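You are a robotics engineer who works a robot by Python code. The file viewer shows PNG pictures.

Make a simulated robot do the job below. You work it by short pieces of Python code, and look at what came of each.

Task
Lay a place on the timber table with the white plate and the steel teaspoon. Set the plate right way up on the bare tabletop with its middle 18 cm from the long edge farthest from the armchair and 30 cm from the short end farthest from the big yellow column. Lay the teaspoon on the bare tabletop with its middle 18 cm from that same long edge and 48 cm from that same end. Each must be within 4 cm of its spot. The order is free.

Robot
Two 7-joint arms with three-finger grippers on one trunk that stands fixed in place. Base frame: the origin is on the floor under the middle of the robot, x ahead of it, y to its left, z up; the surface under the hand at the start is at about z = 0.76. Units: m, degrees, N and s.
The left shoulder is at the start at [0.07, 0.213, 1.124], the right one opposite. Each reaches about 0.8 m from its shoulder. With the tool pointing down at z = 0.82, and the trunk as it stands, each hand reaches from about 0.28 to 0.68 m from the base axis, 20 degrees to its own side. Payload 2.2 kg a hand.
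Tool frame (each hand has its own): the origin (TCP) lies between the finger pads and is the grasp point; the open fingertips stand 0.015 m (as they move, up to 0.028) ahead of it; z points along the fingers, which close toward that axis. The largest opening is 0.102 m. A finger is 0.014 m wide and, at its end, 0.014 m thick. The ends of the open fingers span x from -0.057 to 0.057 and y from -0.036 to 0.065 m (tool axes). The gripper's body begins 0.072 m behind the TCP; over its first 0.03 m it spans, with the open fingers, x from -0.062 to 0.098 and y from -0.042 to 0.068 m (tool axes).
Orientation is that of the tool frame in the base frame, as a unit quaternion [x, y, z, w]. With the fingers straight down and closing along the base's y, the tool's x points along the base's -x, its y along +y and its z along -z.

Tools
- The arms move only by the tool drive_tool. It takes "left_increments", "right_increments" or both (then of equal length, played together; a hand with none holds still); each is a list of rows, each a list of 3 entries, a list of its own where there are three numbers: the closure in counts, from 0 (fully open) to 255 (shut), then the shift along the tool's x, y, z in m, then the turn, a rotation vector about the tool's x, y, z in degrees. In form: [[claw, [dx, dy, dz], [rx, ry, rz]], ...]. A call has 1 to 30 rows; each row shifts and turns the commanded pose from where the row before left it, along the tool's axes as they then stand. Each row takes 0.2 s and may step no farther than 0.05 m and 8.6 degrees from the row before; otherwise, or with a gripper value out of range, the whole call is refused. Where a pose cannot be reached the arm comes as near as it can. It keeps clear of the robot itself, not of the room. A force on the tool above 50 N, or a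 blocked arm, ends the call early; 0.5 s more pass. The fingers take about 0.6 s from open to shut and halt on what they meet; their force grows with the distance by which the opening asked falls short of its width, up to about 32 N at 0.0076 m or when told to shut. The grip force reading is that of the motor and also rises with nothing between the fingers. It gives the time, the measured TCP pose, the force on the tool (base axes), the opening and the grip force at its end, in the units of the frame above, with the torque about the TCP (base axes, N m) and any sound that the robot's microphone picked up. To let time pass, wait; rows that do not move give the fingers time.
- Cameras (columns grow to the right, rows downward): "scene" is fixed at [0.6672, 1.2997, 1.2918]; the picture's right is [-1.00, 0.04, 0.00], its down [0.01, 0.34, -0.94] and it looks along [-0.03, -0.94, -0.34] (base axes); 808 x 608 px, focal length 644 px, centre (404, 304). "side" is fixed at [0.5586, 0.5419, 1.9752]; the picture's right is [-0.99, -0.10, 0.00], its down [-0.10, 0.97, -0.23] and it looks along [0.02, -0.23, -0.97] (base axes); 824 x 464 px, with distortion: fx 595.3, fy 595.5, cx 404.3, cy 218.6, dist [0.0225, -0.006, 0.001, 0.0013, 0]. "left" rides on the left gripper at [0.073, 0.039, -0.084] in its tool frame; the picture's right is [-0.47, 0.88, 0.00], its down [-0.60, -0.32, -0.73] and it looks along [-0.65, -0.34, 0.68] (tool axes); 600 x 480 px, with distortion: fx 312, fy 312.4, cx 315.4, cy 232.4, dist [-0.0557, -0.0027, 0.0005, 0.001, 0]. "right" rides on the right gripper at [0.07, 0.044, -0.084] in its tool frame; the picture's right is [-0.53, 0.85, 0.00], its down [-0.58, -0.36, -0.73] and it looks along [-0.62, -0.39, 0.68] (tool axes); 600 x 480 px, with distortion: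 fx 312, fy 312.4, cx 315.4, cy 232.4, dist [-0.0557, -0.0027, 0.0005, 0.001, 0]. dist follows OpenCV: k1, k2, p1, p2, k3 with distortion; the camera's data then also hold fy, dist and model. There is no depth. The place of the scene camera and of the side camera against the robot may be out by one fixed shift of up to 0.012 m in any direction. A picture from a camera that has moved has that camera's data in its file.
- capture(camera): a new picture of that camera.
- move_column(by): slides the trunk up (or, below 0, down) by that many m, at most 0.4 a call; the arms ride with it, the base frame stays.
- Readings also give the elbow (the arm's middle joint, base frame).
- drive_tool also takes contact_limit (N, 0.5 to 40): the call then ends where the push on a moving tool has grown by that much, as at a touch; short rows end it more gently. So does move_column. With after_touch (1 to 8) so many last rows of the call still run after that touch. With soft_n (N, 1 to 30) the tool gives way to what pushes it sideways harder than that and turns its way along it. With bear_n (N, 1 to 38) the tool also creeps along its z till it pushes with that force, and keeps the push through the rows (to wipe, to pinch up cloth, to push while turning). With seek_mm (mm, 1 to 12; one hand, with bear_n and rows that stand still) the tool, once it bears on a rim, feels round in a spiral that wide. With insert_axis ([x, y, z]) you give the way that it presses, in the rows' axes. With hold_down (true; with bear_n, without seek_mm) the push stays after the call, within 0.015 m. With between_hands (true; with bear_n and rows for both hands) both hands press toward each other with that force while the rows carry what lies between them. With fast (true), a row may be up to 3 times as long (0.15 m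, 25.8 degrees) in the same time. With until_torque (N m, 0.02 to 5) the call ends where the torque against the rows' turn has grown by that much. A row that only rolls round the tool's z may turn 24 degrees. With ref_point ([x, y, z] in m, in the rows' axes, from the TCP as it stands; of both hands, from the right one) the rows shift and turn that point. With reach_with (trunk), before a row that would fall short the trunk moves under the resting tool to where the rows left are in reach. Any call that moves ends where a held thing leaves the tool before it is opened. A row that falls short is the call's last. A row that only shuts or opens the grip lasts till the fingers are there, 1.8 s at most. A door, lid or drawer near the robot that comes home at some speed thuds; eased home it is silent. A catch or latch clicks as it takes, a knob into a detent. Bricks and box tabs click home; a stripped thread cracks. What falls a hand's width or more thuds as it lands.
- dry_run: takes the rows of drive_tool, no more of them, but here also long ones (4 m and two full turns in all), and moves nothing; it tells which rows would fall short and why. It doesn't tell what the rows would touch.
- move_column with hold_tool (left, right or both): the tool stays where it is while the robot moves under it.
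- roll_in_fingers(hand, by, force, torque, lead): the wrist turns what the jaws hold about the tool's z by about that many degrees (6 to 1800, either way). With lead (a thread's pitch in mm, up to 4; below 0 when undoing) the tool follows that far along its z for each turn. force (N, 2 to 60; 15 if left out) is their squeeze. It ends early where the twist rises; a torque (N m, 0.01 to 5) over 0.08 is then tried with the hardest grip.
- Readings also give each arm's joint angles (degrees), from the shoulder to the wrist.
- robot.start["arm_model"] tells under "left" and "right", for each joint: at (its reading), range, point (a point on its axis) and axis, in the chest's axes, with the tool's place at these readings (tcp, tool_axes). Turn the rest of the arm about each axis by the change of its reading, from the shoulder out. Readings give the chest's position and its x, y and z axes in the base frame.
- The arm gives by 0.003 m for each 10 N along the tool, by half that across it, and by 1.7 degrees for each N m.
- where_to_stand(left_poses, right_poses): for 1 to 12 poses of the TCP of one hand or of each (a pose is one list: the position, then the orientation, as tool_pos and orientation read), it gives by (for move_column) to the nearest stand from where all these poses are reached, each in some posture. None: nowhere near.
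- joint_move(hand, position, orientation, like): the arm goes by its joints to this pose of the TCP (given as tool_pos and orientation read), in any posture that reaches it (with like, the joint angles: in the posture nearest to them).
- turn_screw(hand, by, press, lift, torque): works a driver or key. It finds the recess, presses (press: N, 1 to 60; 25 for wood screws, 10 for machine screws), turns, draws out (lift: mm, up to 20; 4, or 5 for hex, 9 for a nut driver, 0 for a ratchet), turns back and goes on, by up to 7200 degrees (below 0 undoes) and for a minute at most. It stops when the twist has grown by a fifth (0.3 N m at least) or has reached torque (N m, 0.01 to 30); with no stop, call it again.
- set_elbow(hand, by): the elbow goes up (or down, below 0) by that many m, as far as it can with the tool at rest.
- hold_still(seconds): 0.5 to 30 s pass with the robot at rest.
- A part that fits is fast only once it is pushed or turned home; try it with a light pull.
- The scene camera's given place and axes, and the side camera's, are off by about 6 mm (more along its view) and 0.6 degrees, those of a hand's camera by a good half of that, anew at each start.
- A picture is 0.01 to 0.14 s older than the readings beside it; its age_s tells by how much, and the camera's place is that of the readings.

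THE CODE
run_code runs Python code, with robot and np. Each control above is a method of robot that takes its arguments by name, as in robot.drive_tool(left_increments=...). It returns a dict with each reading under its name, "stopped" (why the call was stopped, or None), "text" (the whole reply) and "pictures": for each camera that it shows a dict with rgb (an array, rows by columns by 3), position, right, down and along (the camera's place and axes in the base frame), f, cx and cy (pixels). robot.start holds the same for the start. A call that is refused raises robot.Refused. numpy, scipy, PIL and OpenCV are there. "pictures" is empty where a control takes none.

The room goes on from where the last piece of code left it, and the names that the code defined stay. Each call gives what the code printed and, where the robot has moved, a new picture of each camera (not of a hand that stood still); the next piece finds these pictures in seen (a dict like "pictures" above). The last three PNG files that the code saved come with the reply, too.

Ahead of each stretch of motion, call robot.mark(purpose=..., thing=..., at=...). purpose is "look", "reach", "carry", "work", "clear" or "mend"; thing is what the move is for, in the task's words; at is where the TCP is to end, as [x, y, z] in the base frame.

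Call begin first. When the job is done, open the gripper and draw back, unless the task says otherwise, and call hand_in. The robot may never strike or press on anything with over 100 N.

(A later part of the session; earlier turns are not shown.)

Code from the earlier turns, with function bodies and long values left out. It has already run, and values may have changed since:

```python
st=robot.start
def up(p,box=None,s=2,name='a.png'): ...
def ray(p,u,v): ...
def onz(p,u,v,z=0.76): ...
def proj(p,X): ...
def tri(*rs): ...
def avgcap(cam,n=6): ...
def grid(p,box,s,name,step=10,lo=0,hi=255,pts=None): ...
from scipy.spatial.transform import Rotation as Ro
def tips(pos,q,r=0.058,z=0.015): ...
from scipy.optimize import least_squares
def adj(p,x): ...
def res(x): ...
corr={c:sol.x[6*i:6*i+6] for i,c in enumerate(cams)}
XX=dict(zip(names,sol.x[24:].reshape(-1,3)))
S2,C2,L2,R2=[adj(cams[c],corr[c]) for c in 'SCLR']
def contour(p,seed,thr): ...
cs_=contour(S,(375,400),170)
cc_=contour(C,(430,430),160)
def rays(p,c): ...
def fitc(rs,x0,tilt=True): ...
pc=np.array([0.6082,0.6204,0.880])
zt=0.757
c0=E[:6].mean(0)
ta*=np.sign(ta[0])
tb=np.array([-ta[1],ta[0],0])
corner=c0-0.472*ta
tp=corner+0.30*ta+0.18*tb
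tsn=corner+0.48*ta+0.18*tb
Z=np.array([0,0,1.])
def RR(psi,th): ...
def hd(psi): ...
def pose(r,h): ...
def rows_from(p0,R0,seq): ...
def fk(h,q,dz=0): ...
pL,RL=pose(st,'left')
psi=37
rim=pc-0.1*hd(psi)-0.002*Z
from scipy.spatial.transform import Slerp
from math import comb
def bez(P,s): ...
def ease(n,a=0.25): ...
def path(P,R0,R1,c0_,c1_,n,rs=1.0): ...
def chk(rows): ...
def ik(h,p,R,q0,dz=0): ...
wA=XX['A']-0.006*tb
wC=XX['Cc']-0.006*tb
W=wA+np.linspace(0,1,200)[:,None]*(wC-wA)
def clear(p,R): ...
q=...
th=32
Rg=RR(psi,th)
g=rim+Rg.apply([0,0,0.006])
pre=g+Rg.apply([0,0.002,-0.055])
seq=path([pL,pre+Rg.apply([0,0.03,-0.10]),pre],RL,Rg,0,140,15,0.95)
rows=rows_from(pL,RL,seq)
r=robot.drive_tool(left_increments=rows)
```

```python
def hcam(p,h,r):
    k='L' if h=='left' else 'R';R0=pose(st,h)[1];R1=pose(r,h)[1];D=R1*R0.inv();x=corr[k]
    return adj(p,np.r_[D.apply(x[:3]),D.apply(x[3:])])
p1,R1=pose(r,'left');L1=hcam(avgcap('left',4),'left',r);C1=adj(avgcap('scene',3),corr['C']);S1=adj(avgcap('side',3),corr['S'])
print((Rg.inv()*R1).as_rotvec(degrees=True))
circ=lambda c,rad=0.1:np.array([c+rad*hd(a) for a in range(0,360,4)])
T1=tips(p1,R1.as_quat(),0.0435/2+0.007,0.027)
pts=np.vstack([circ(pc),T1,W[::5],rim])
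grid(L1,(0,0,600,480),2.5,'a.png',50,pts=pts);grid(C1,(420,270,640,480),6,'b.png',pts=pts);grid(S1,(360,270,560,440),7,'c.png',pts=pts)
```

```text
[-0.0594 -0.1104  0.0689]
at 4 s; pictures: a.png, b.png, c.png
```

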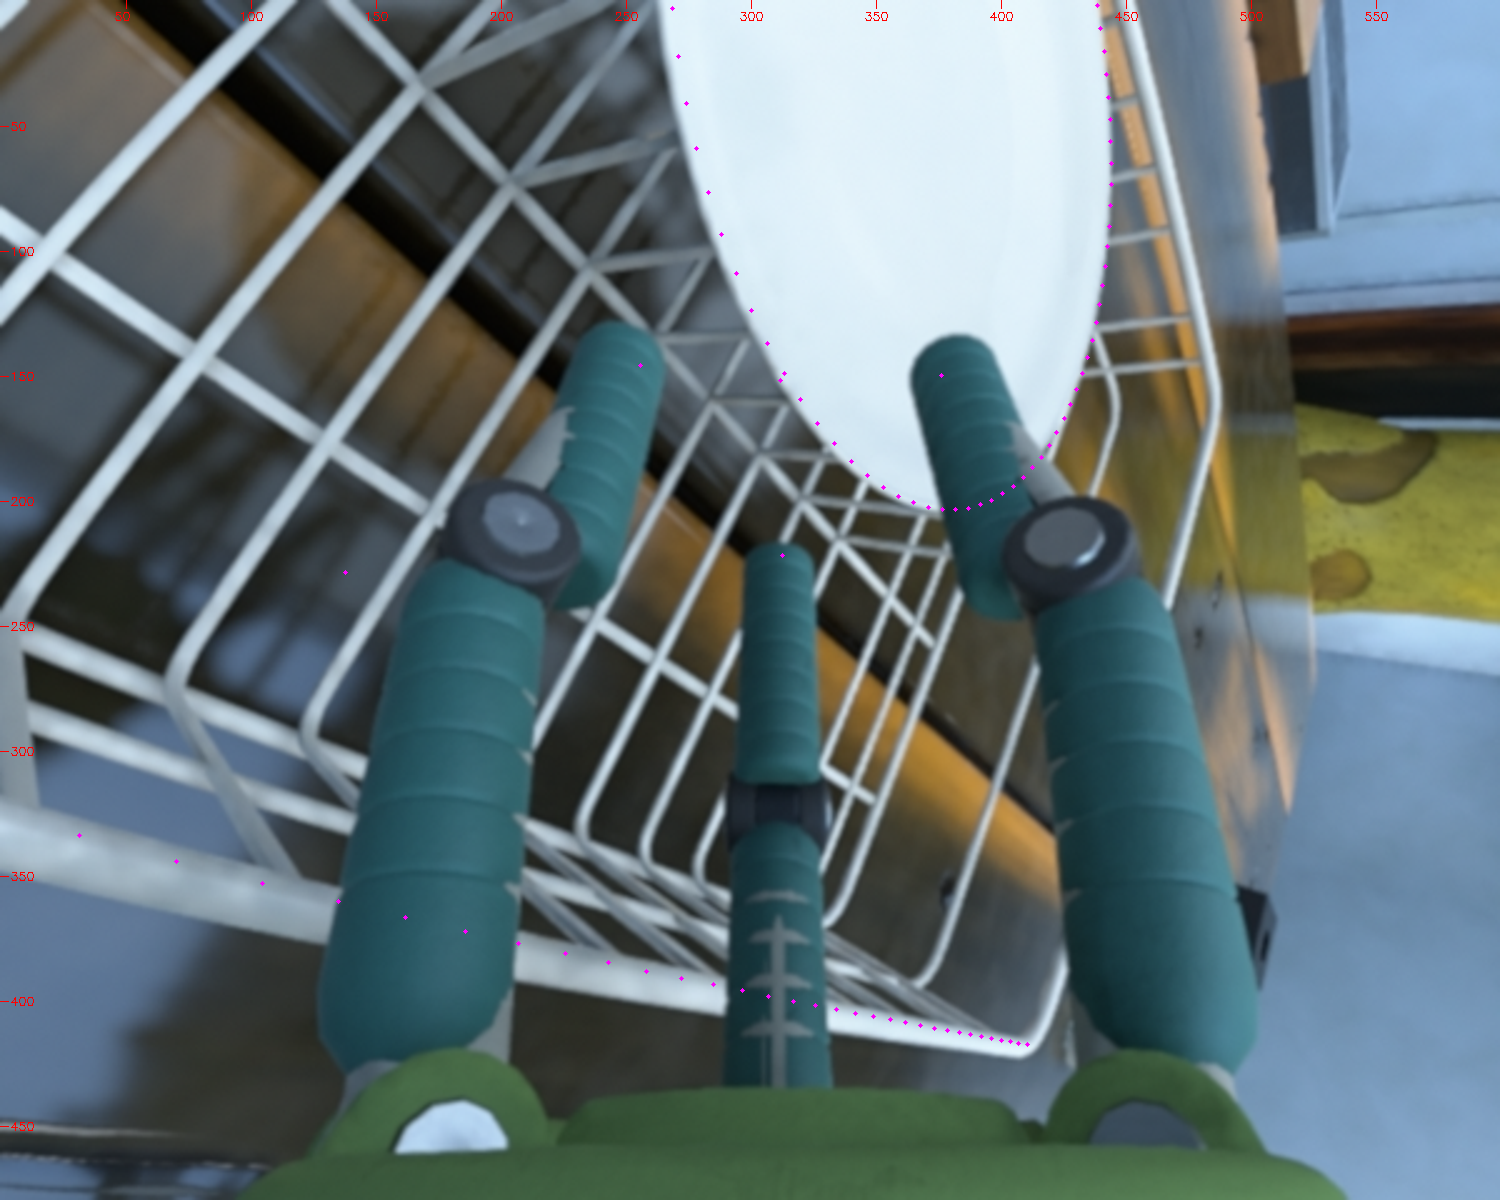

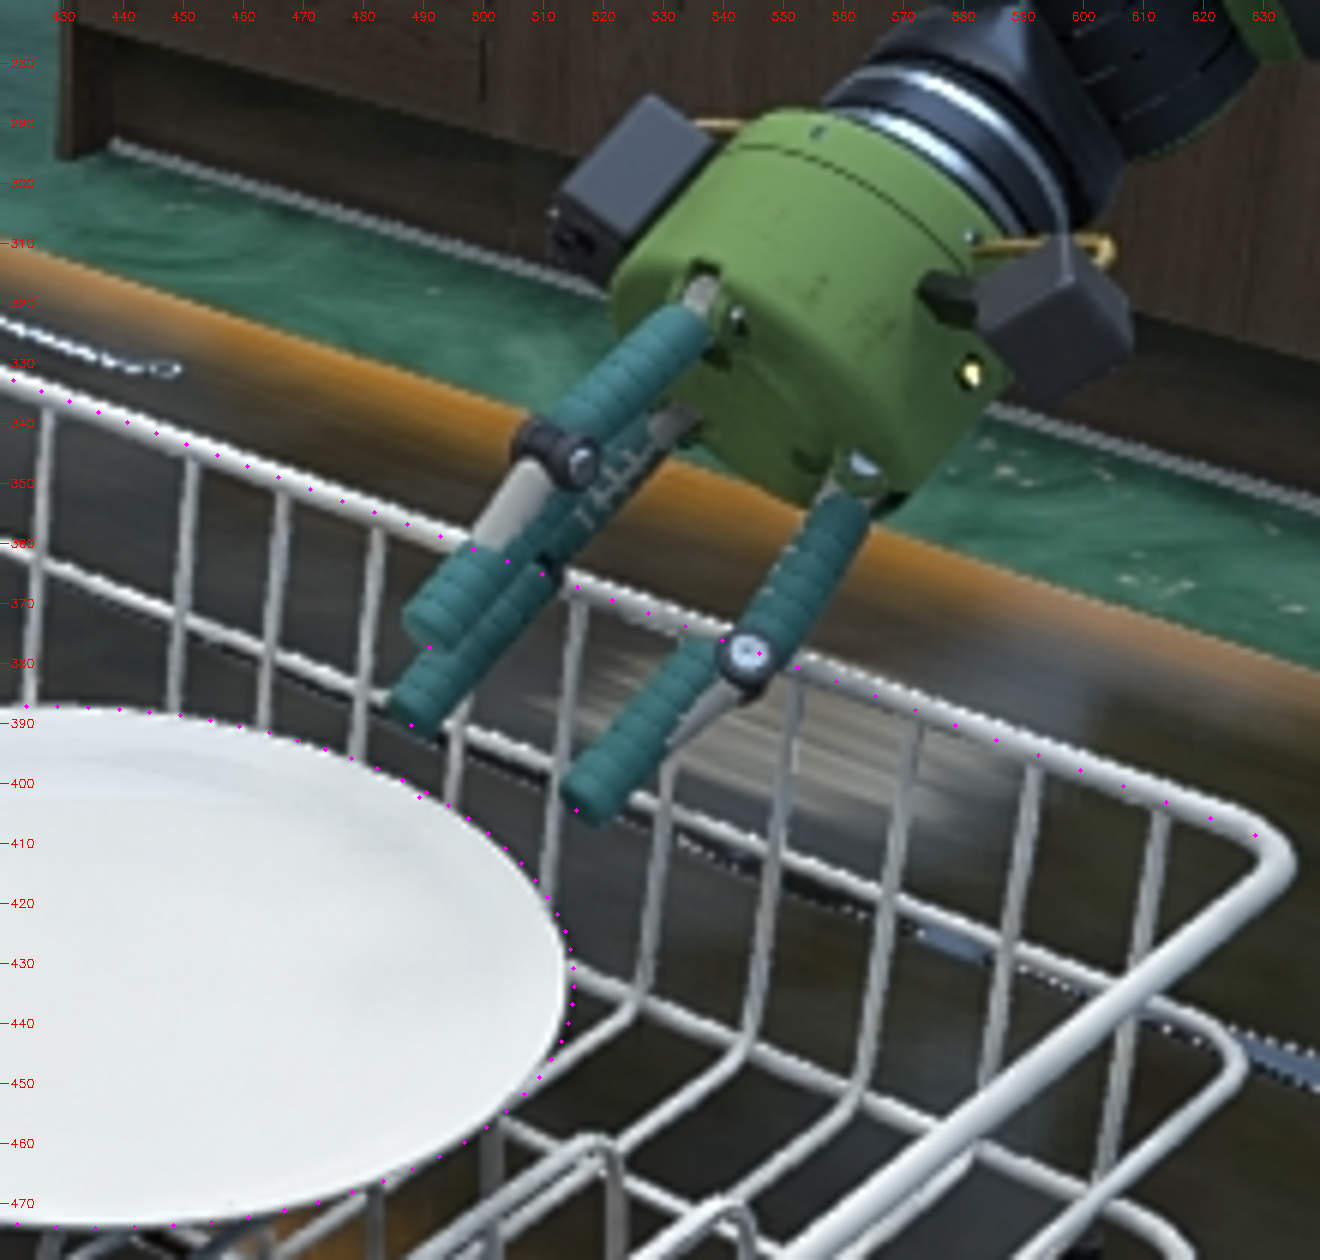

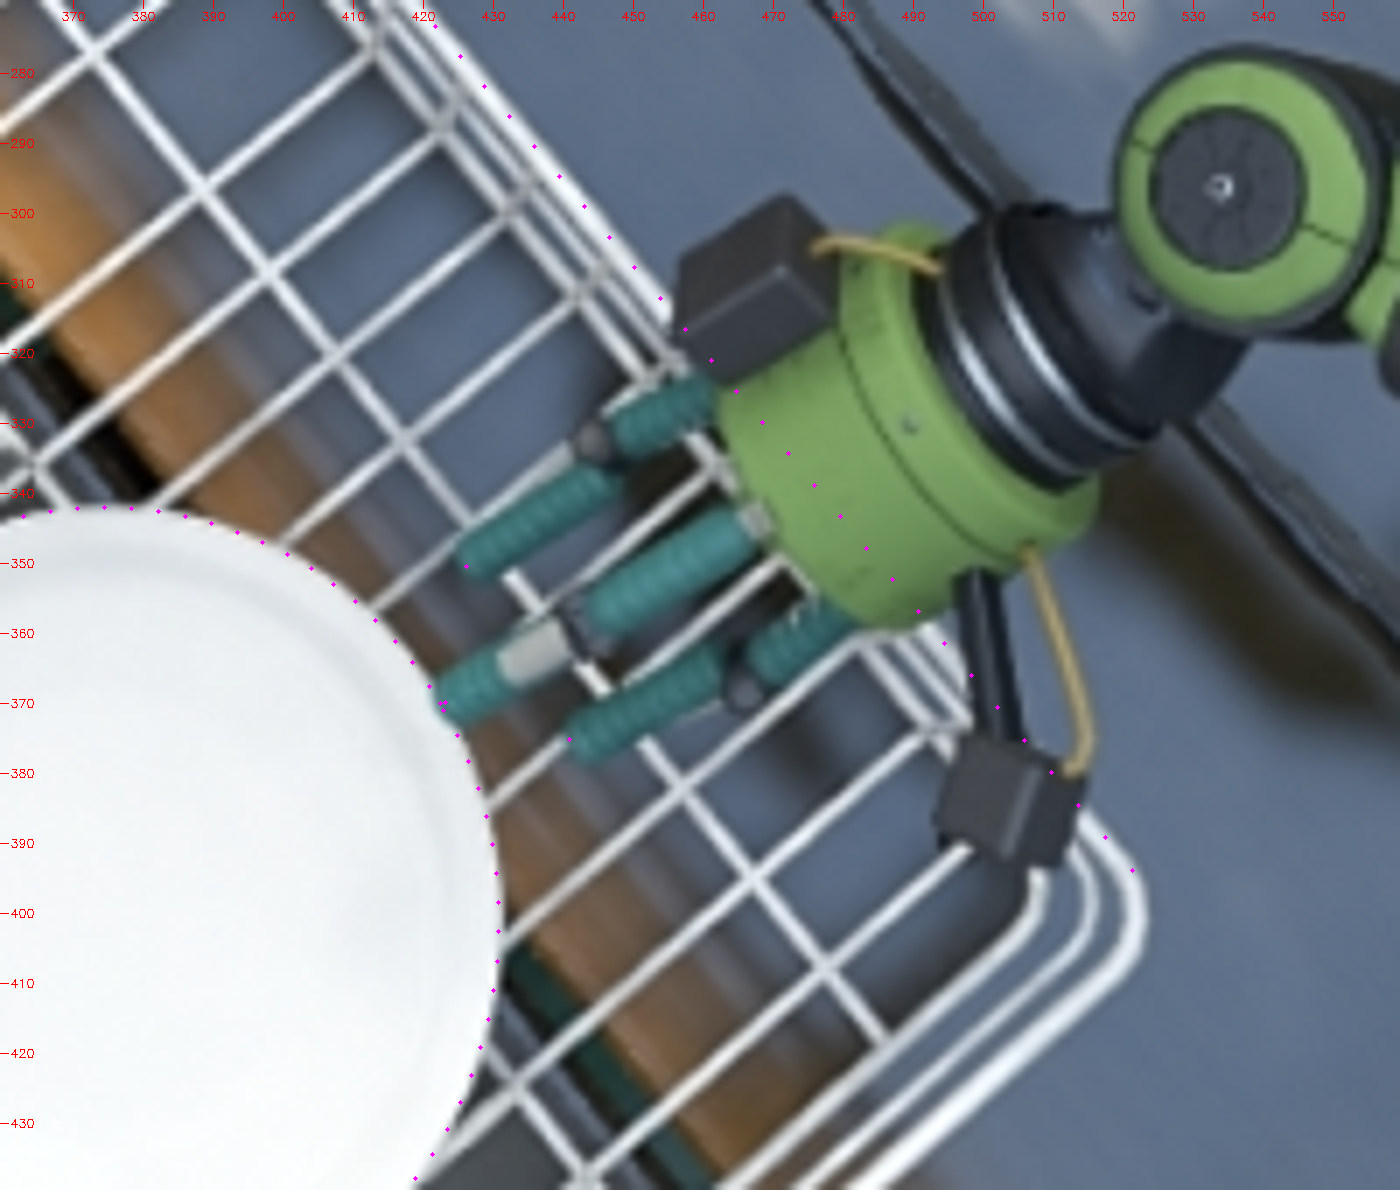

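```python
cl=contour(L1,(350,60),190)
keep=(cl[:,1]>3)&~((cl[:,0]>358)&(cl[:,0]<416)&(cl[:,1]>125));cl=cl[keep]
x,e=fitc(rays(L1,cl)*2+rays(S2,cs_)+rays(C2,cc_),[.6,.63,.88,.1,0,0],False);print(x,e)
print('wood',ray(L1,512,15),ray(L1,520,60))
pc=x[:3].copy();rim=pc-x[3]*hd(psi)-0.002*Z;g=rim+Rg.apply([0,0,0.006]);print(g,R1.inv().apply(g-p1),clear(g,Rg))
seq=path([p1,g+Rg.apply([0,-0.002,-0.035]),g],R1,Rg,140,140,6)
r=robot.drive_tool(left_increments=rows_from(p1,R1,seq),contact_limit=3);print(r['text'])
```

```text
[0.6073 0.6202 0.8795 0.0999 0.     0.    ] 0.0012769312797000266
wood (array([0.4106, 0.5641, 0.9822]), array([ 0.9512,  0.2633, -0.1606])) (array([0.4106, 0.5641, 0.9822]), array([ 0.9763,  0.1613, -0.1444]))
[0.5316 0.5631 0.8743] [ 0.001  -0.0021  0.0522] (np.float64(0.0102), np.float64(0.0338))
t: 6.3
left_tool_pos: [0.5309, 0.5625, 0.8738]
left_orientation: [0.39, 0.783, 0.434, 0.216]
left_ft_force: [0.4, -0.3, -0.6]
left_torque: [0.03, 0.0, 0.01]
left_finger_gap: 0.0435
left_gripper_force: 0.1
left_joint angles: [-54.1, 110.3, 15.3, 98.8, 14.4, -44.5, 28.3]
left_elbow: [0.1792, 0.4935, 1.1714]
right_tool_pos: [0.408, 0.0631, 1.0936]
right_orientation: [0.001, 1.0, 0.0, 0.0]
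right_ft_force: [-0.7, -0.3, 0.3]
right_torque: [-0.01, -0.03, 0.04]
right_finger_gap: 0.0997
right_gripper_force: 0.1
right_joint angles: [104.9, 1.6, -72.7, 82.6, -76.8, 109.0, -94.6]
right_elbow: [0.3576, -0.1962, 1.2098]
left joints allow a turn about the tool's z of: [260.0, -150.0]
trunk travel left (down, up): [-0.662, 0.278]
chest position: [-0.0004, 0.0002, 1.1239]
chest axes: [[1.0, 0.0, -0.0001], [0.0, 1.0, 0.0], [0.0001, 0.0, 1.0]]
at 6 s; pictures: scene, left, side
```

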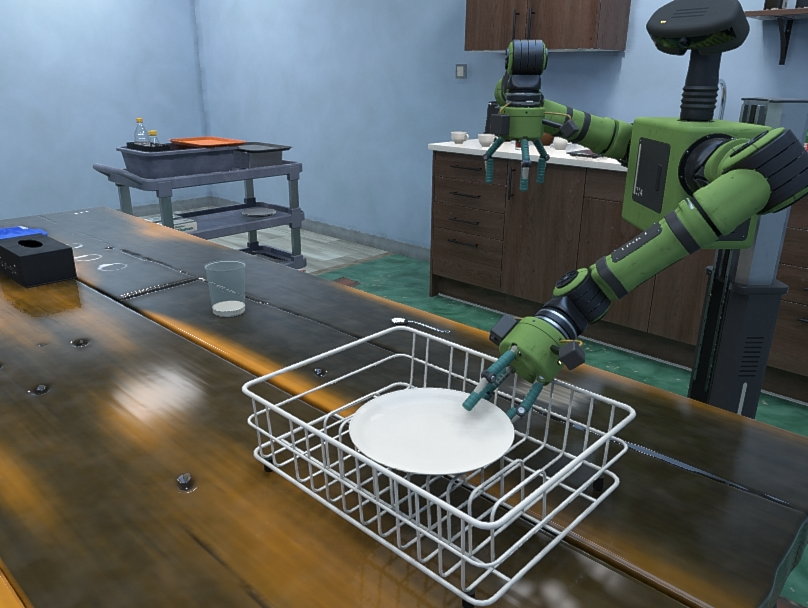

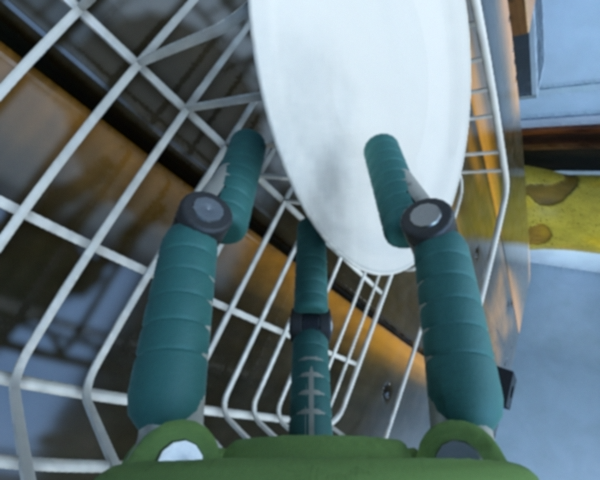

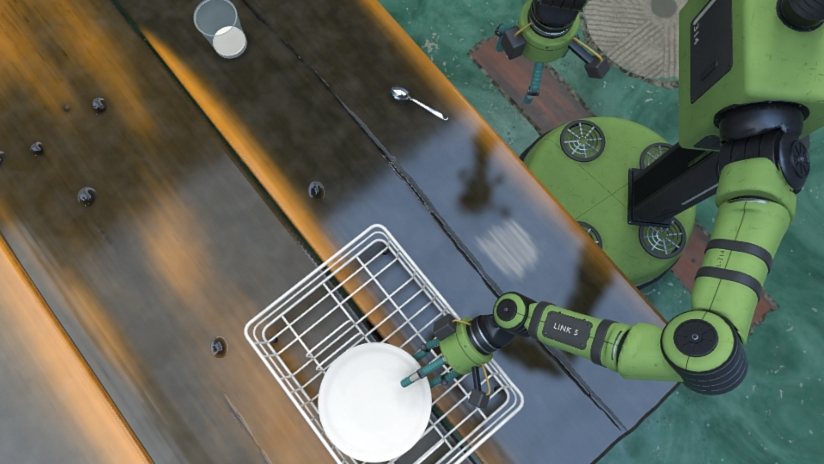

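```python
z3=[0,0,0]
r=robot.drive_tool(left_increments=[[175,z3,z3],[205,z3,z3],[230,z3,z3],[255,z3,z3],[255,z3,z3]]);print(r['text'])
```

```text
t: 7.8
left_tool_pos: [0.5328, 0.5641, 0.8755]
left_orientation: [0.389, 0.781, 0.438, 0.219]
left_ft_force: [1.0, 0.0, 2.0]
left_mean force: [0.31, 0.4, 0.6]
left_torque: [0.21, -0.31, -0.02]
left_finger_gap: 0.009
left_gripper_force: 31.4
left_joint angles: [-54.2, 110.1, 15.5, 98.9, 13.5, -44.8, 28.6]
left_elbow: [0.1759, 0.4926, 1.1654]
right_tool_pos: [0.4078, 0.063, 1.0937]
right_orientation: [0.001, 1.0, 0.0, 0.0]
right_ft_force: [0.6, 0.6, -0.1]
right_mean force: [-0.01, -0.04, 0.04]
right_torque: [0.01, 0.02, 0.03]
right_finger_gap: 0.0997
right_gripper_force: 0.1
right_joint angles: [104.9, 1.6, -72.7, 82.6, -76.8, 109.0, -94.6]
right_elbow: [0.3576, -0.1962, 1.2098]
left joints allow a turn about the tool's z of: [260.0, -150.0]
trunk travel left (down, up): [-0.662, 0.278]
chest position: [-0.0006, -0.0, 1.1239]
chest axes: [[1.0, 0.0, 0.0001], [0.0, 1.0, 0.0002], [-0.0001, -0.0002, 1.0]]
at 8 s; pictures: scene, left, side
```

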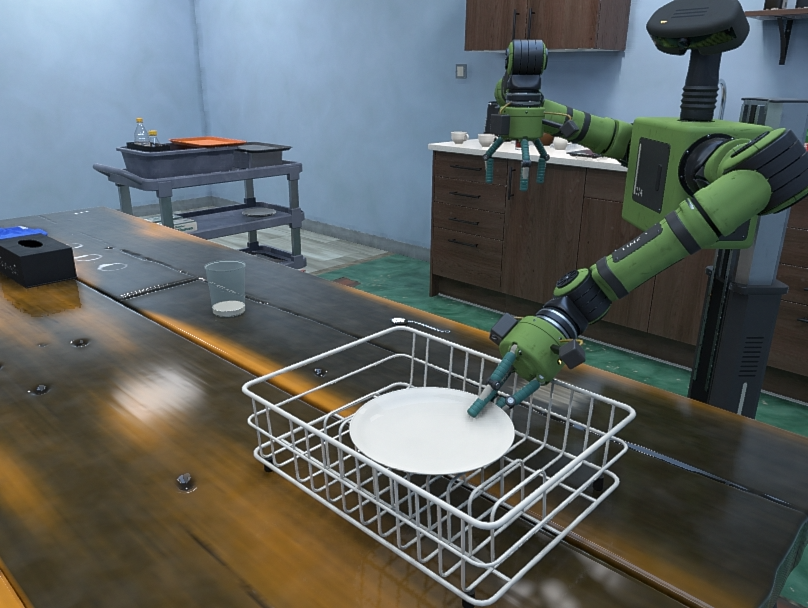

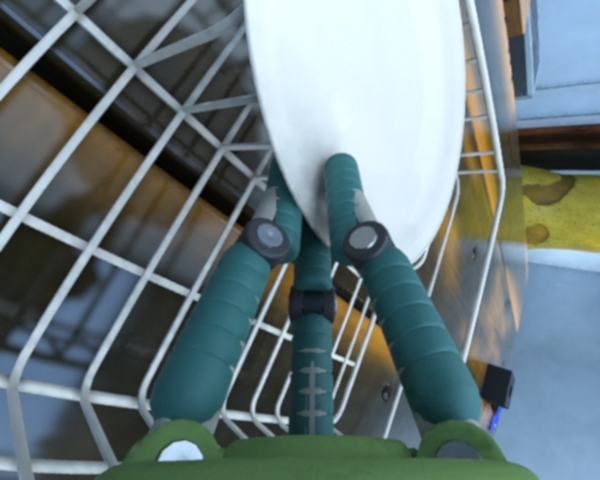

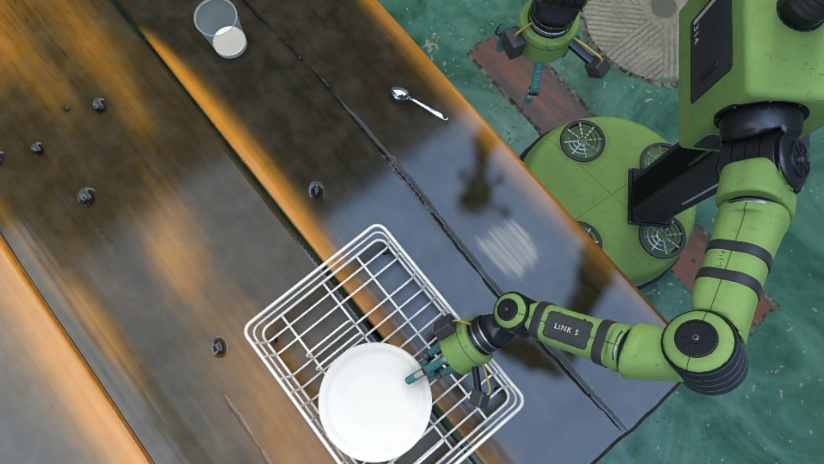

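```python
cmdp,cmdR=g.copy(),Rg
lift=g+0.075*Z-0.02*hd(psi);Rl=RR(psi-3,23)
seq=path([cmdp,cmdp+0.045*Z-0.003*hd(psi),lift],cmdR,Rl,255,255,9)
print([clear(p,R) for p,R,c in seq])
rows=rows_from(cmdp,cmdR,seq);d=robot.dry_run(left_increments=rows)['text'];print(d)
if 'every row' in d:
    robot.mark(purpose='carry',thing='white plate',at=(tp-0.095*hd(-20)+0.026*Z).tolist())
    r=robot.drive_tool(left_increments=rows);print(r['text']);cmdp,cmdR=lift,Rl
```

```text
[(np.float64(0.0121), np.float64(0.0341)), (np.float64(0.0176), np.float64(0.0359)), (np.float64(0.0252), np.float64(0.04)), (np.float64(0.0325), np.float64(0.0454)), (np.float64(0.0391), np.float64(0.0513)), (np.float64(0.0453), np.float64(0.0573)), (np.float64(0.0513), np.float64(0.0628)), (np.float64(0.0553), np.float64(0.0662)), (np.float64(0.0566), np.float64(0.0673))]
every row is in reach
t: 10.5
left_tool_pos: [0.5155, 0.5509, 0.9488]
left_orientation: [0.391, 0.738, 0.485, 0.258]
left_ft_force: [-0.2, 0.0, -3.8]
left_torque: [-0.16, 0.28, 0.02]
left_finger_gap: 0.007
left_gripper_force: 25.6
left_joint angles: [-15.8, 97.2, -6.9, 111.7, 9.7, -51.6, 12.7]
left_elbow: [0.1074, 0.5152, 1.1486]
right_tool_pos: [0.4093, 0.0633, 1.0934]
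right_orientation: [0.001, 1.0, 0.0, 0.0]
right_ft_force: [0.4, -0.1, -0.8]
right_torque: [-0.01, 0.0, 0.0]
right_finger_gap: 0.0997
right_gripper_force: 0.1
right_joint angles: [105.2, 1.5, -72.5, 82.2, -76.6, 109.2, -94.7]
right_elbow: [0.3581, -0.1926, 1.2098]
left joints allow a turn about the tool's z of: [250.0, -360.0]
trunk travel left (down, up): [-0.662, 0.278]
chest position: [0.0011, 0.0005, 1.1213]
chest axes: [[1.0, 0.0, -0.0006], [0.0, 1.0, -0.0004], [0.0006, 0.0004, 1.0]]
at 10 s; pictures: scene, left, side
```

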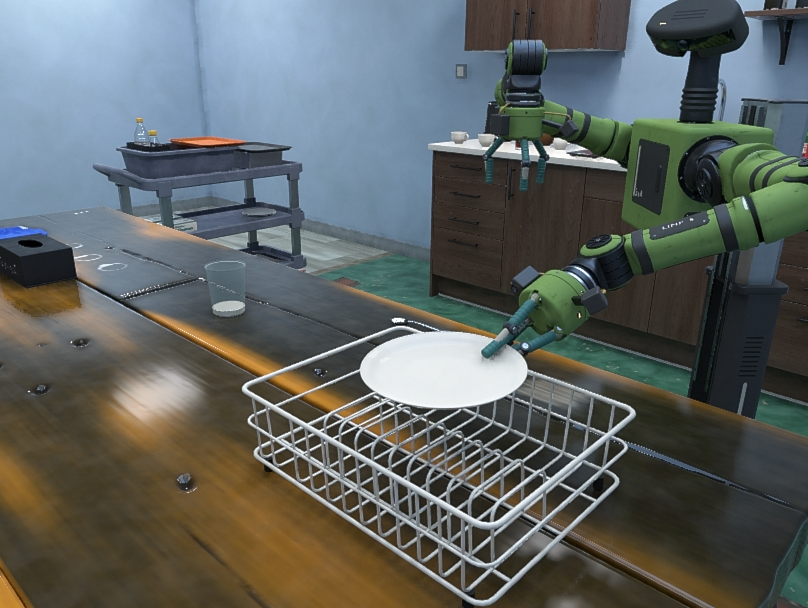

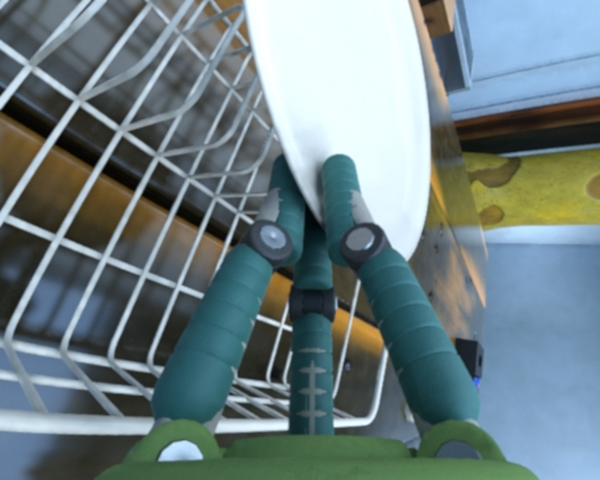

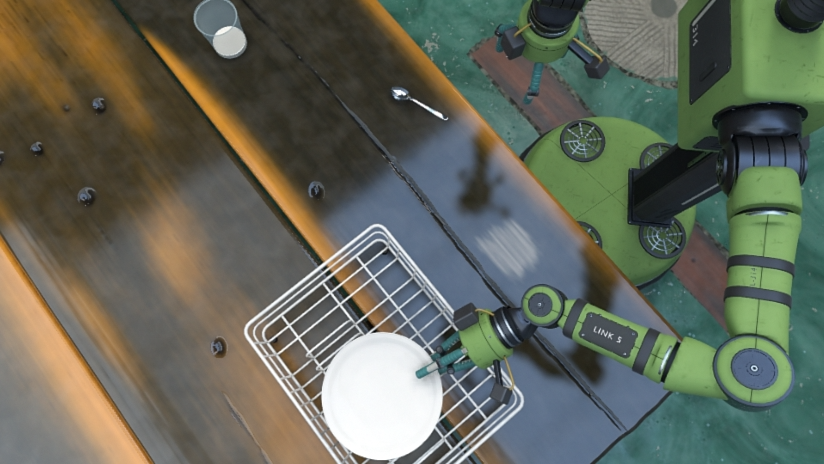

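```python
def platefit(r,guess):
    Sx=adj(avgcap('side',2),corr['S']);Cx=adj(avgcap('scene',2),corr['C']);rs=[]
    for p,t in((Sx,170),(Cx,160)):
        uv=proj(p,guess)[0].astype(int);rs+=rays(p,contour(p,uv,t))
    x,e=fitc(rs,[*guess,.1,0,0])
    for k in range(3):
        O=np.array([a[0] for a in rs]);D=np.array([a[1] for a in rs]);n=np.array([x[4],x[5],1.]);t=((x[:3]-O)@n)/(D@n);d=np.linalg.norm(O+D*t[:,None]-x[:3],axis=1)-x[3]
        x,e=fitc([a for a,b in zip(rs,d) if abs(b)<0.003],x)
    return x,e,Sx,Cx
p1,R1=pose(r,'left')
x,e,Sx,Cx=platefit(r,p1+0.095*hd(34));print(x,e)
n=np.array([x[4],x[5],1]);n/=np.linalg.norm(n)
pt=R1.inv().apply(x[:3]-p1);nt=R1.inv().apply(n);print(pt,nt,np.degrees(np.arctan2(-nt[2],nt[1])))
```

```text
[0.5947 0.604  0.9536 0.0999 0.038  0.021 ] 0.0010172417447456075
[-0.0005  0.0422  0.0857] [-0.0055  0.9345 -0.356 ] 20.85262145834912
at 10 s; pictures: none, as the robot has not moved
```

```python
pp=-22;Rp=RR(pp,26.5)
u1=np.array([1.,0,0]);u2=np.cross(u1,nt)
ring=lambda rad,dz:np.array([pt+dz*nt+rad*(np.cos(a)*u1+np.sin(a)*u2) for a in np.linspace(0,2*np.pi,90)])
PL=np.vstack([ring(.1,0),ring(.085,-.01),ring(.07,-.015),ring(.057,-.019),ring(.04,-.019),ring(.02,-.019)])
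tipb=np.array([0,-0.0138,0.028])
pl=tp-Rp.apply(pt);pl[2]=zt-Rp.apply(tipb)[2];print(pl,(pl+Rp.apply(PL))[:,2].min())
ca=cmdp+cmdR.apply(pt);cb=pl+0.018*Z+Rp.apply(pt)
sq=path([ca,[0.35,0.45,0.96],[cb[0]-.005,cb[1]-.005,0.975],cb],cmdR,Rp,255,255,24,0.55)
seq=[(p-R.apply(pt),R,c) for p,R,c in sq]
rows=rows_from(cmdp,cmdR,seq);print(chk(rows))
q=np.array(r['left_joint angles'])
for p,R,c in seq:
    q,e=ik('left',p,R,q);dd=np.linalg.norm((p+R.apply(PL))[:,None]-W[None],axis=2).min()
    print(p,clear(p,R),round(dd,3),q.round(),round(e,1),fk('left',q)[2][3])
print(robot.dry_run(left_increments=rows)['text'])
```

```text
[0.2272 0.438  0.7818] 0.7568530629081469
(np.float64(0.0338431917044073), np.float64(5.66671066477363))
[0.5118 0.5496 0.9495] (np.float64(0.0562), np.float64(0.066)) 0.114 [-14.  98. -11. 112.   8. -51.  15.] 0.0 [0.1059 0.5125 1.1539]
[0.5005 0.5453 0.9498] (np.float64(0.0561), np.float64(0.0621)) 0.106 [ -8. 103. -20. 115.   5. -50.  22.] 0.0 [0.1046 0.5092 1.1783]
[0.4823 0.5383 0.9505] (np.float64(0.0597), np.float64(0.0557)) 0.095 [ -3. 108. -31. 119.   0. -48.  30.] 0.0 [0.0979 0.5042 1.2034]
[0.4582 0.5294 0.9513] (np.float64(0.0695), np.float64(0.0471)) 0.081 [  3. 113. -41. 124.  -8. -46.  38.] 0.0 [0.0853 0.4979 1.2264]
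[0.4294 0.5189 0.9524] (np.float64(0.0851), np.float64(0.0363)) 0.07 [ 10. 118. -52. 128. -18. -43.  46.] 0.0 [0.0668 0.4904 1.2462]
[0.3974 0.5077 0.9536] (np.float64(0.1038), np.float64(0.0324)) 0.061 [ 16. 122. -64. 132. -33. -40.  54.] 0.0 [0.0423 0.4817 1.2616]
[0.3666 0.4975 0.9545] (np.float64(0.1214), np.float64(0.0455)) 0.058 [ 23. 126. -74. 134. -49. -36.  64.] 0.0 [0.0155 0.4722 1.2715]
[0.3399 0.4891 0.9547] (np.float64(0.1358), np.float64(0.0617)) 0.055 [ 27. 130. -82. 134. -69. -34.  76.] 0.1 [-0.0043  0.4625  1.2795]
[0.317  0.4824 0.954 ] (np.float64(0.1479), np.float64(0.0767)) 0.053 [ 25. 133. -86. 133. -87. -37.  89.] 0.0 [-0.0057  0.4542  1.2913]
[0.2979 0.4774 0.9523] (np.float64(0.1569), np.float64(0.0893)) 0.051 [  21.  134.  -89.  131. -100.  -43.   98.] 0.0 [0.0024 0.4502 1.3002]
[0.2824 0.4738 0.9493] (np.float64(0.1622), np.float64(0.0994)) 0.051 [  18.  134.  -90.  127. -110.  -49.  103.] 0.0 [0.0119 0.4505 1.3031]
[0.2703 0.4715 0.9449] (np.float64(0.1638), np.float64(0.1067)) 0.051 [  15.  133.  -91.  124. -117.  -54.  106.] 0.0 [0.0209 0.454  1.3011]
[0.261  0.4696 0.9386] (np.float64(0.1629), np.float64(0.1122)) 0.05 [  13.  131.  -91.  120. -123.  -58.  108.] 0.0 [0.0283 0.4593 1.2957]
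[0.251  0.4611 0.93  ] (np.float64(0.1699), np.float64(0.1218)) 0.049 [  14.  130.  -94.  121. -123.  -58.  104.] 0.0 [0.0256 0.4616 1.2917]
[0.243  0.454  0.9194] (np.float64(0.1749), np.float64(0.1296)) 0.047 [  15.  129.  -96.  122. -122.  -58.  101.] 0.0 [0.0238 0.4658 1.2848]
[0.2368 0.4482 0.9064] (np.float64(0.1778), np.float64(0.1358)) 0.045 [  15.  127.  -99.  122. -121.  -58.   98.] 0.0 [0.0231 0.4717 1.2749]
[0.2322 0.4438 0.8909] (np.float64(0.1792), np.float64(0.1411)) 0.046 [  16.  124. -101.  122. -121.  -58.   95.] 0.0 [0.0234 0.479  1.2619]
[0.2291 0.4406 0.8727] (np.float64(0.1794), np.float64(0.1461)) 0.052 [  17.  121. -103.  121. -119.  -58.   92.] 0.0 [0.0252 0.4872 1.2455]
[0.2275 0.4387 0.8535] (np.float64(0.1792), np.float64(0.1512)) 0.061 [  18.  117. -105.  119. -118.  -58.   89.] 0.0 [0.0284 0.495  1.2274]
[0.2269 0.4379 0.8358] (np.float64(0.1794), np.float64(0.1563)) 0.072 [  18.  113. -106.  117. -117.  -58.   87.] 0.0 [0.0322 0.5012 1.2103]
[0.2268 0.4377 0.8208] (np.float64(0.1799), np.float64(0.1612)) 0.083 [  19.  110. -107.  115. -116.  -58.   86.] 0.0 [0.036  0.5057 1.1956]
[0.227  0.4378 0.8094] (np.float64(0.1808), np.float64(0.1654)) 0.092 [  19.  108. -108.  113. -115.  -59.   85.] 0.0 [0.0392 0.5086 1.1844]
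[0.2271 0.4379 0.8023] (np.float64(0.1815), np.float64(0.1682)) 0.097 [  19.  107. -108.  112. -114.  -59.   85.] 0.0 [0.0413 0.5101 1.1773]
[0.2272 0.438  0.7998] (np.float64(0.1818), np.float64(0.1692)) 0.099 [  19.  106. -108.  111. -114.  -59.   84.] 0.0 [0.042  0.5106 1.1749]
every row is in reach
at 10 s; pictures: scene, side
```

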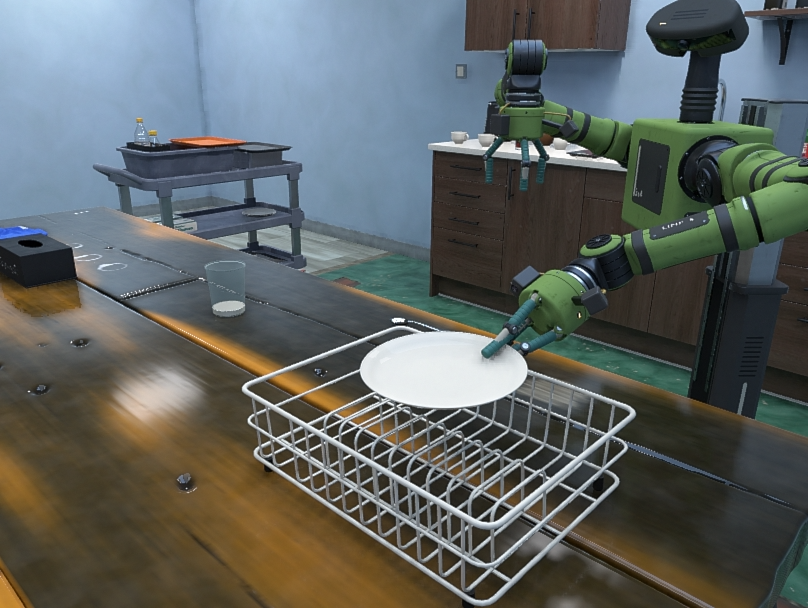

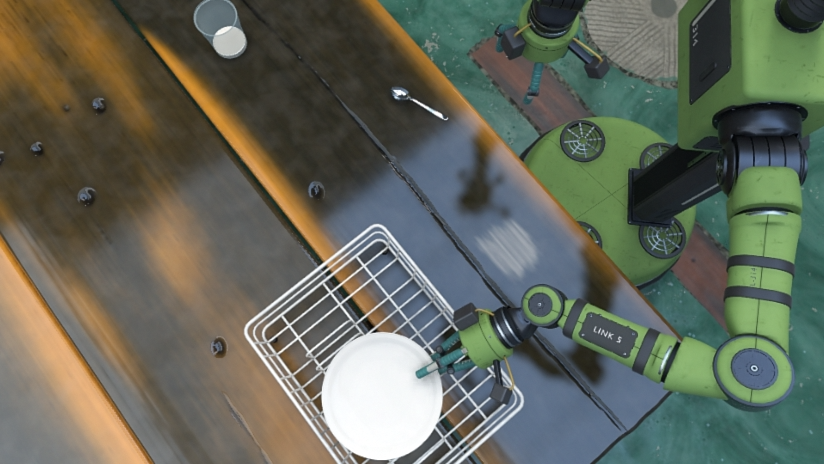

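```python
robot.mark(purpose='carry',thing='white plate',at=pl.tolist())
r=robot.drive_tool(left_increments=rows);print(r['text']);cmdp,cmdR=seq[-1][:2]
p1,R1=pose(r,'left')
x,e,Sx,Cx=platefit(r,p1+R1.apply(pt));print(x,e,tp)
n=np.array([x[4],x[5],1]);n/=np.linalg.norm(n)
print(R1.inv().apply(x[:3]-p1),R1.inv().apply(n),pt,nt)
grid(Cx,(490,290,808,470),5,'a.png',20)
```

```text
t: 15.8
left_tool_pos: [0.2263, 0.4373, 0.7988]
left_orientation: [0.705, 0.477, 0.293, 0.435]
left_ft_force: [0.0, -1.0, -3.6]
left_torque: [0.07, 0.28, 0.0]
left_finger_gap: 0.007
left_gripper_force: 25.5
left_joint angles: [34.6, 108.3, -119.4, 111.7, -118.9, -54.5, 87.0]
left_elbow: [0.0162, 0.5077, 1.1727]
right_tool_pos: [0.4089, 0.063, 1.0935]
right_orientation: [0.001, 1.0, 0.0, 0.0]
right_ft_force: [-0.5, -0.1, 0.5]
right_torque: [0.02, -0.01, -0.04]
right_finger_gap: 0.0997
right_gripper_force: 0.1
right_joint angles: [105.0, 1.6, -72.6, 82.5, -76.7, 109.0, -94.6]
right_elbow: [0.3615, -0.1939, 1.2079]
left joints allow a turn about the tool's z of: [290.0, -90.0]
trunk travel left (down, up): [-0.662, 0.278]
chest position: [0.0005, -0.0003, 1.1238]
chest axes: [[1.0, 0.0, -0.0002], [0.0, 1.0, -0.0002], [0.0002, 0.0002, 1.0]]
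[ 0.3119  0.4018  0.7961  0.0998  0.0947 -0.0489] 0.0008360937871919775 [0.3156 0.4018 0.757 ]
[-0.001   0.0392  0.084 ] [-0.0119  0.9356 -0.3529] [-0.0005  0.0422  0.0857] [-0.0055  0.9345 -0.356 ]
at 16 s; pictures: scene, left, side, a.png
```

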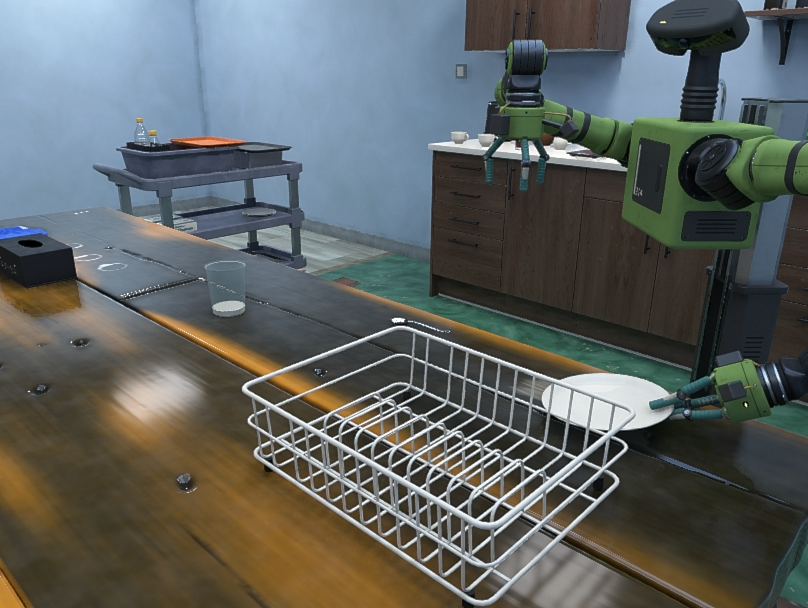

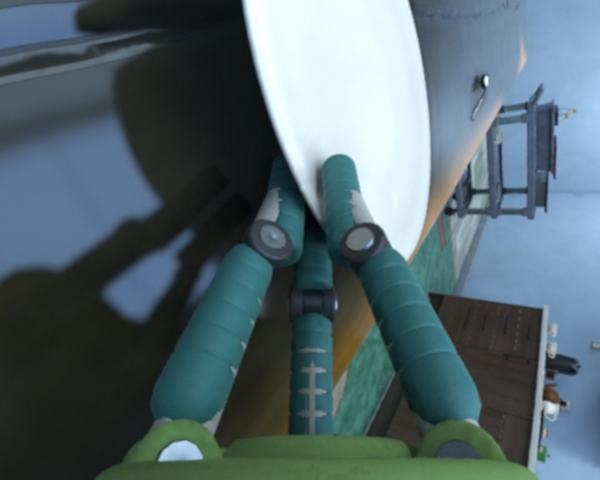

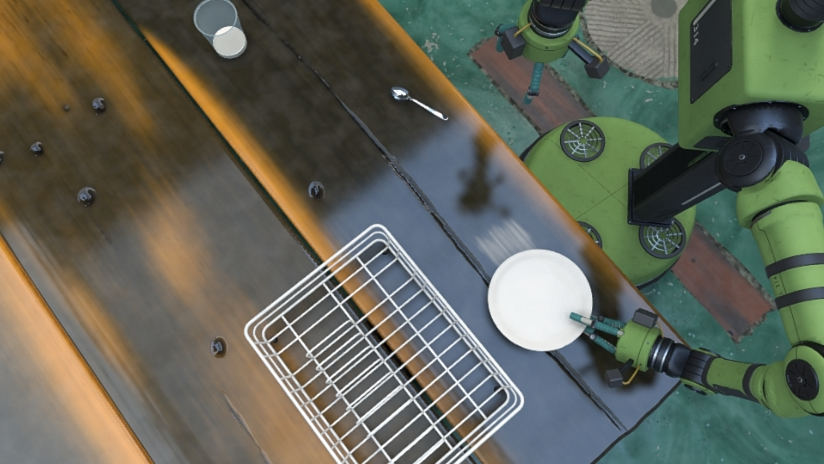

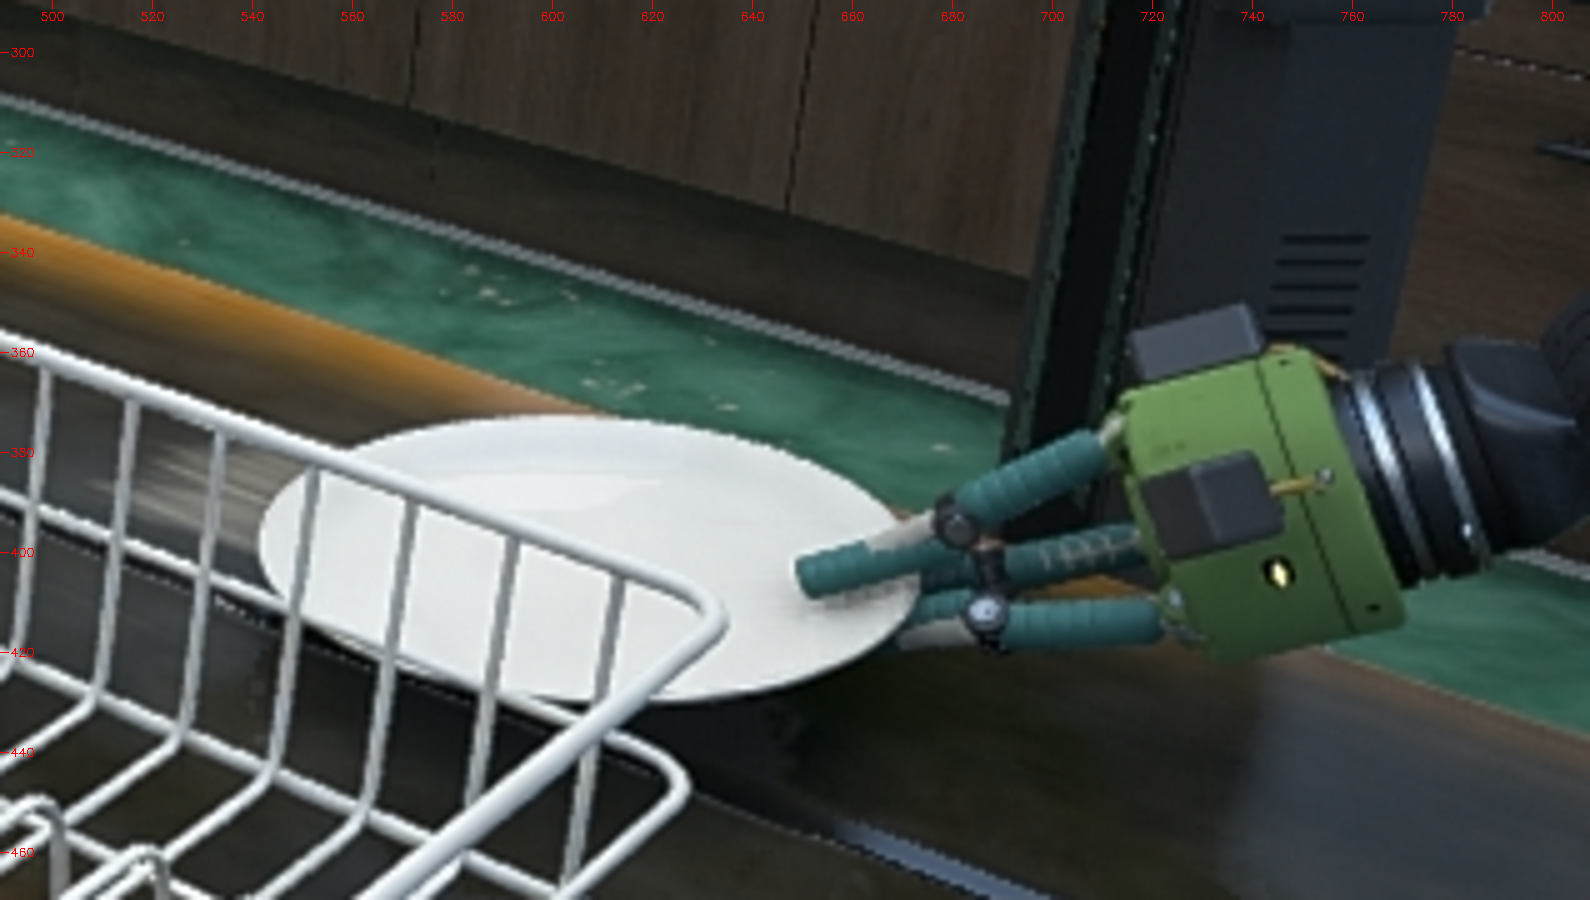

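```python
dzs=[.004,.008,.011,.013,.015,.0165,.018,.0195,.021,.0225,.024]
seq=[(cmdp+np.array([0.005,-0.001,0])*min(1,d/.011)-d*Z,cmdR,255) for d in dzs]
r=robot.drive_tool(left_increments=rows_from(cmdp,cmdR,seq),contact_limit=2.5);print(r['text'])
p1,R1=pose(r,'left');print(p1+R1.apply(tipb),(p1+R1.apply(PL))[:,2].min())
x,e,Sx,Cx=platefit(r,p1+R1.apply(pt));print(x,e,tp)
grid(Cx,(490,290,808,470),5,'a.png',20,hi=150)
```

```text
t: 17.9
left_tool_pos: [0.2318, 0.4381, 0.7844]
left_orientation: [0.704, 0.474, 0.295, 0.439]
left_ft_force: [0.2, -0.4, -2.4]
left_torque: [0.01, 0.12, -0.03]
left_finger_gap: 0.007
left_gripper_force: 25.7
left_joint angles: [34.9, 104.5, -120.5, 108.8, -117.2, -56.1, 86.0]
left_elbow: [0.0297, 0.5105, 1.158]
right_tool_pos: [0.4089, 0.0629, 1.0934]
right_orientation: [0.001, 1.0, 0.0, 0.0]
right_ft_force: [-0.3, 0.1, -0.5]
right_torque: [-0.01, 0.0, -0.01]
right_finger_gap: 0.0997
right_gripper_force: 0.1
right_joint angles: [104.9, 1.6, -72.6, 82.5, -76.7, 109.0, -94.6]
right_elbow: [0.3615, -0.1939, 1.2079]
left joints allow a turn about the tool's z of: [290.0, -90.0]
trunk travel left (down, up): [-0.661, 0.279]
chest position: [0.0005, -0.0004, 1.1238]
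chest axes: [[1.0, 0.0, -0.0001], [0.0, 1.0, -0.0001], [0.0001, 0.0001, 1.0]]
stopped in row 8 (left hand): the force on the tool changed by as much as was asked; the commanded pose now lies on the row's line, as far along as the tool got
[0.2494 0.4309 0.7597] 0.760360149072548
[0.3328 0.4115 0.8505 0.0939 0.2957 0.291 ] 0.0006283317782948355 [0.3156 0.4018 0.757 ]
at 18 s; pictures: scene, left, side, a.png
```

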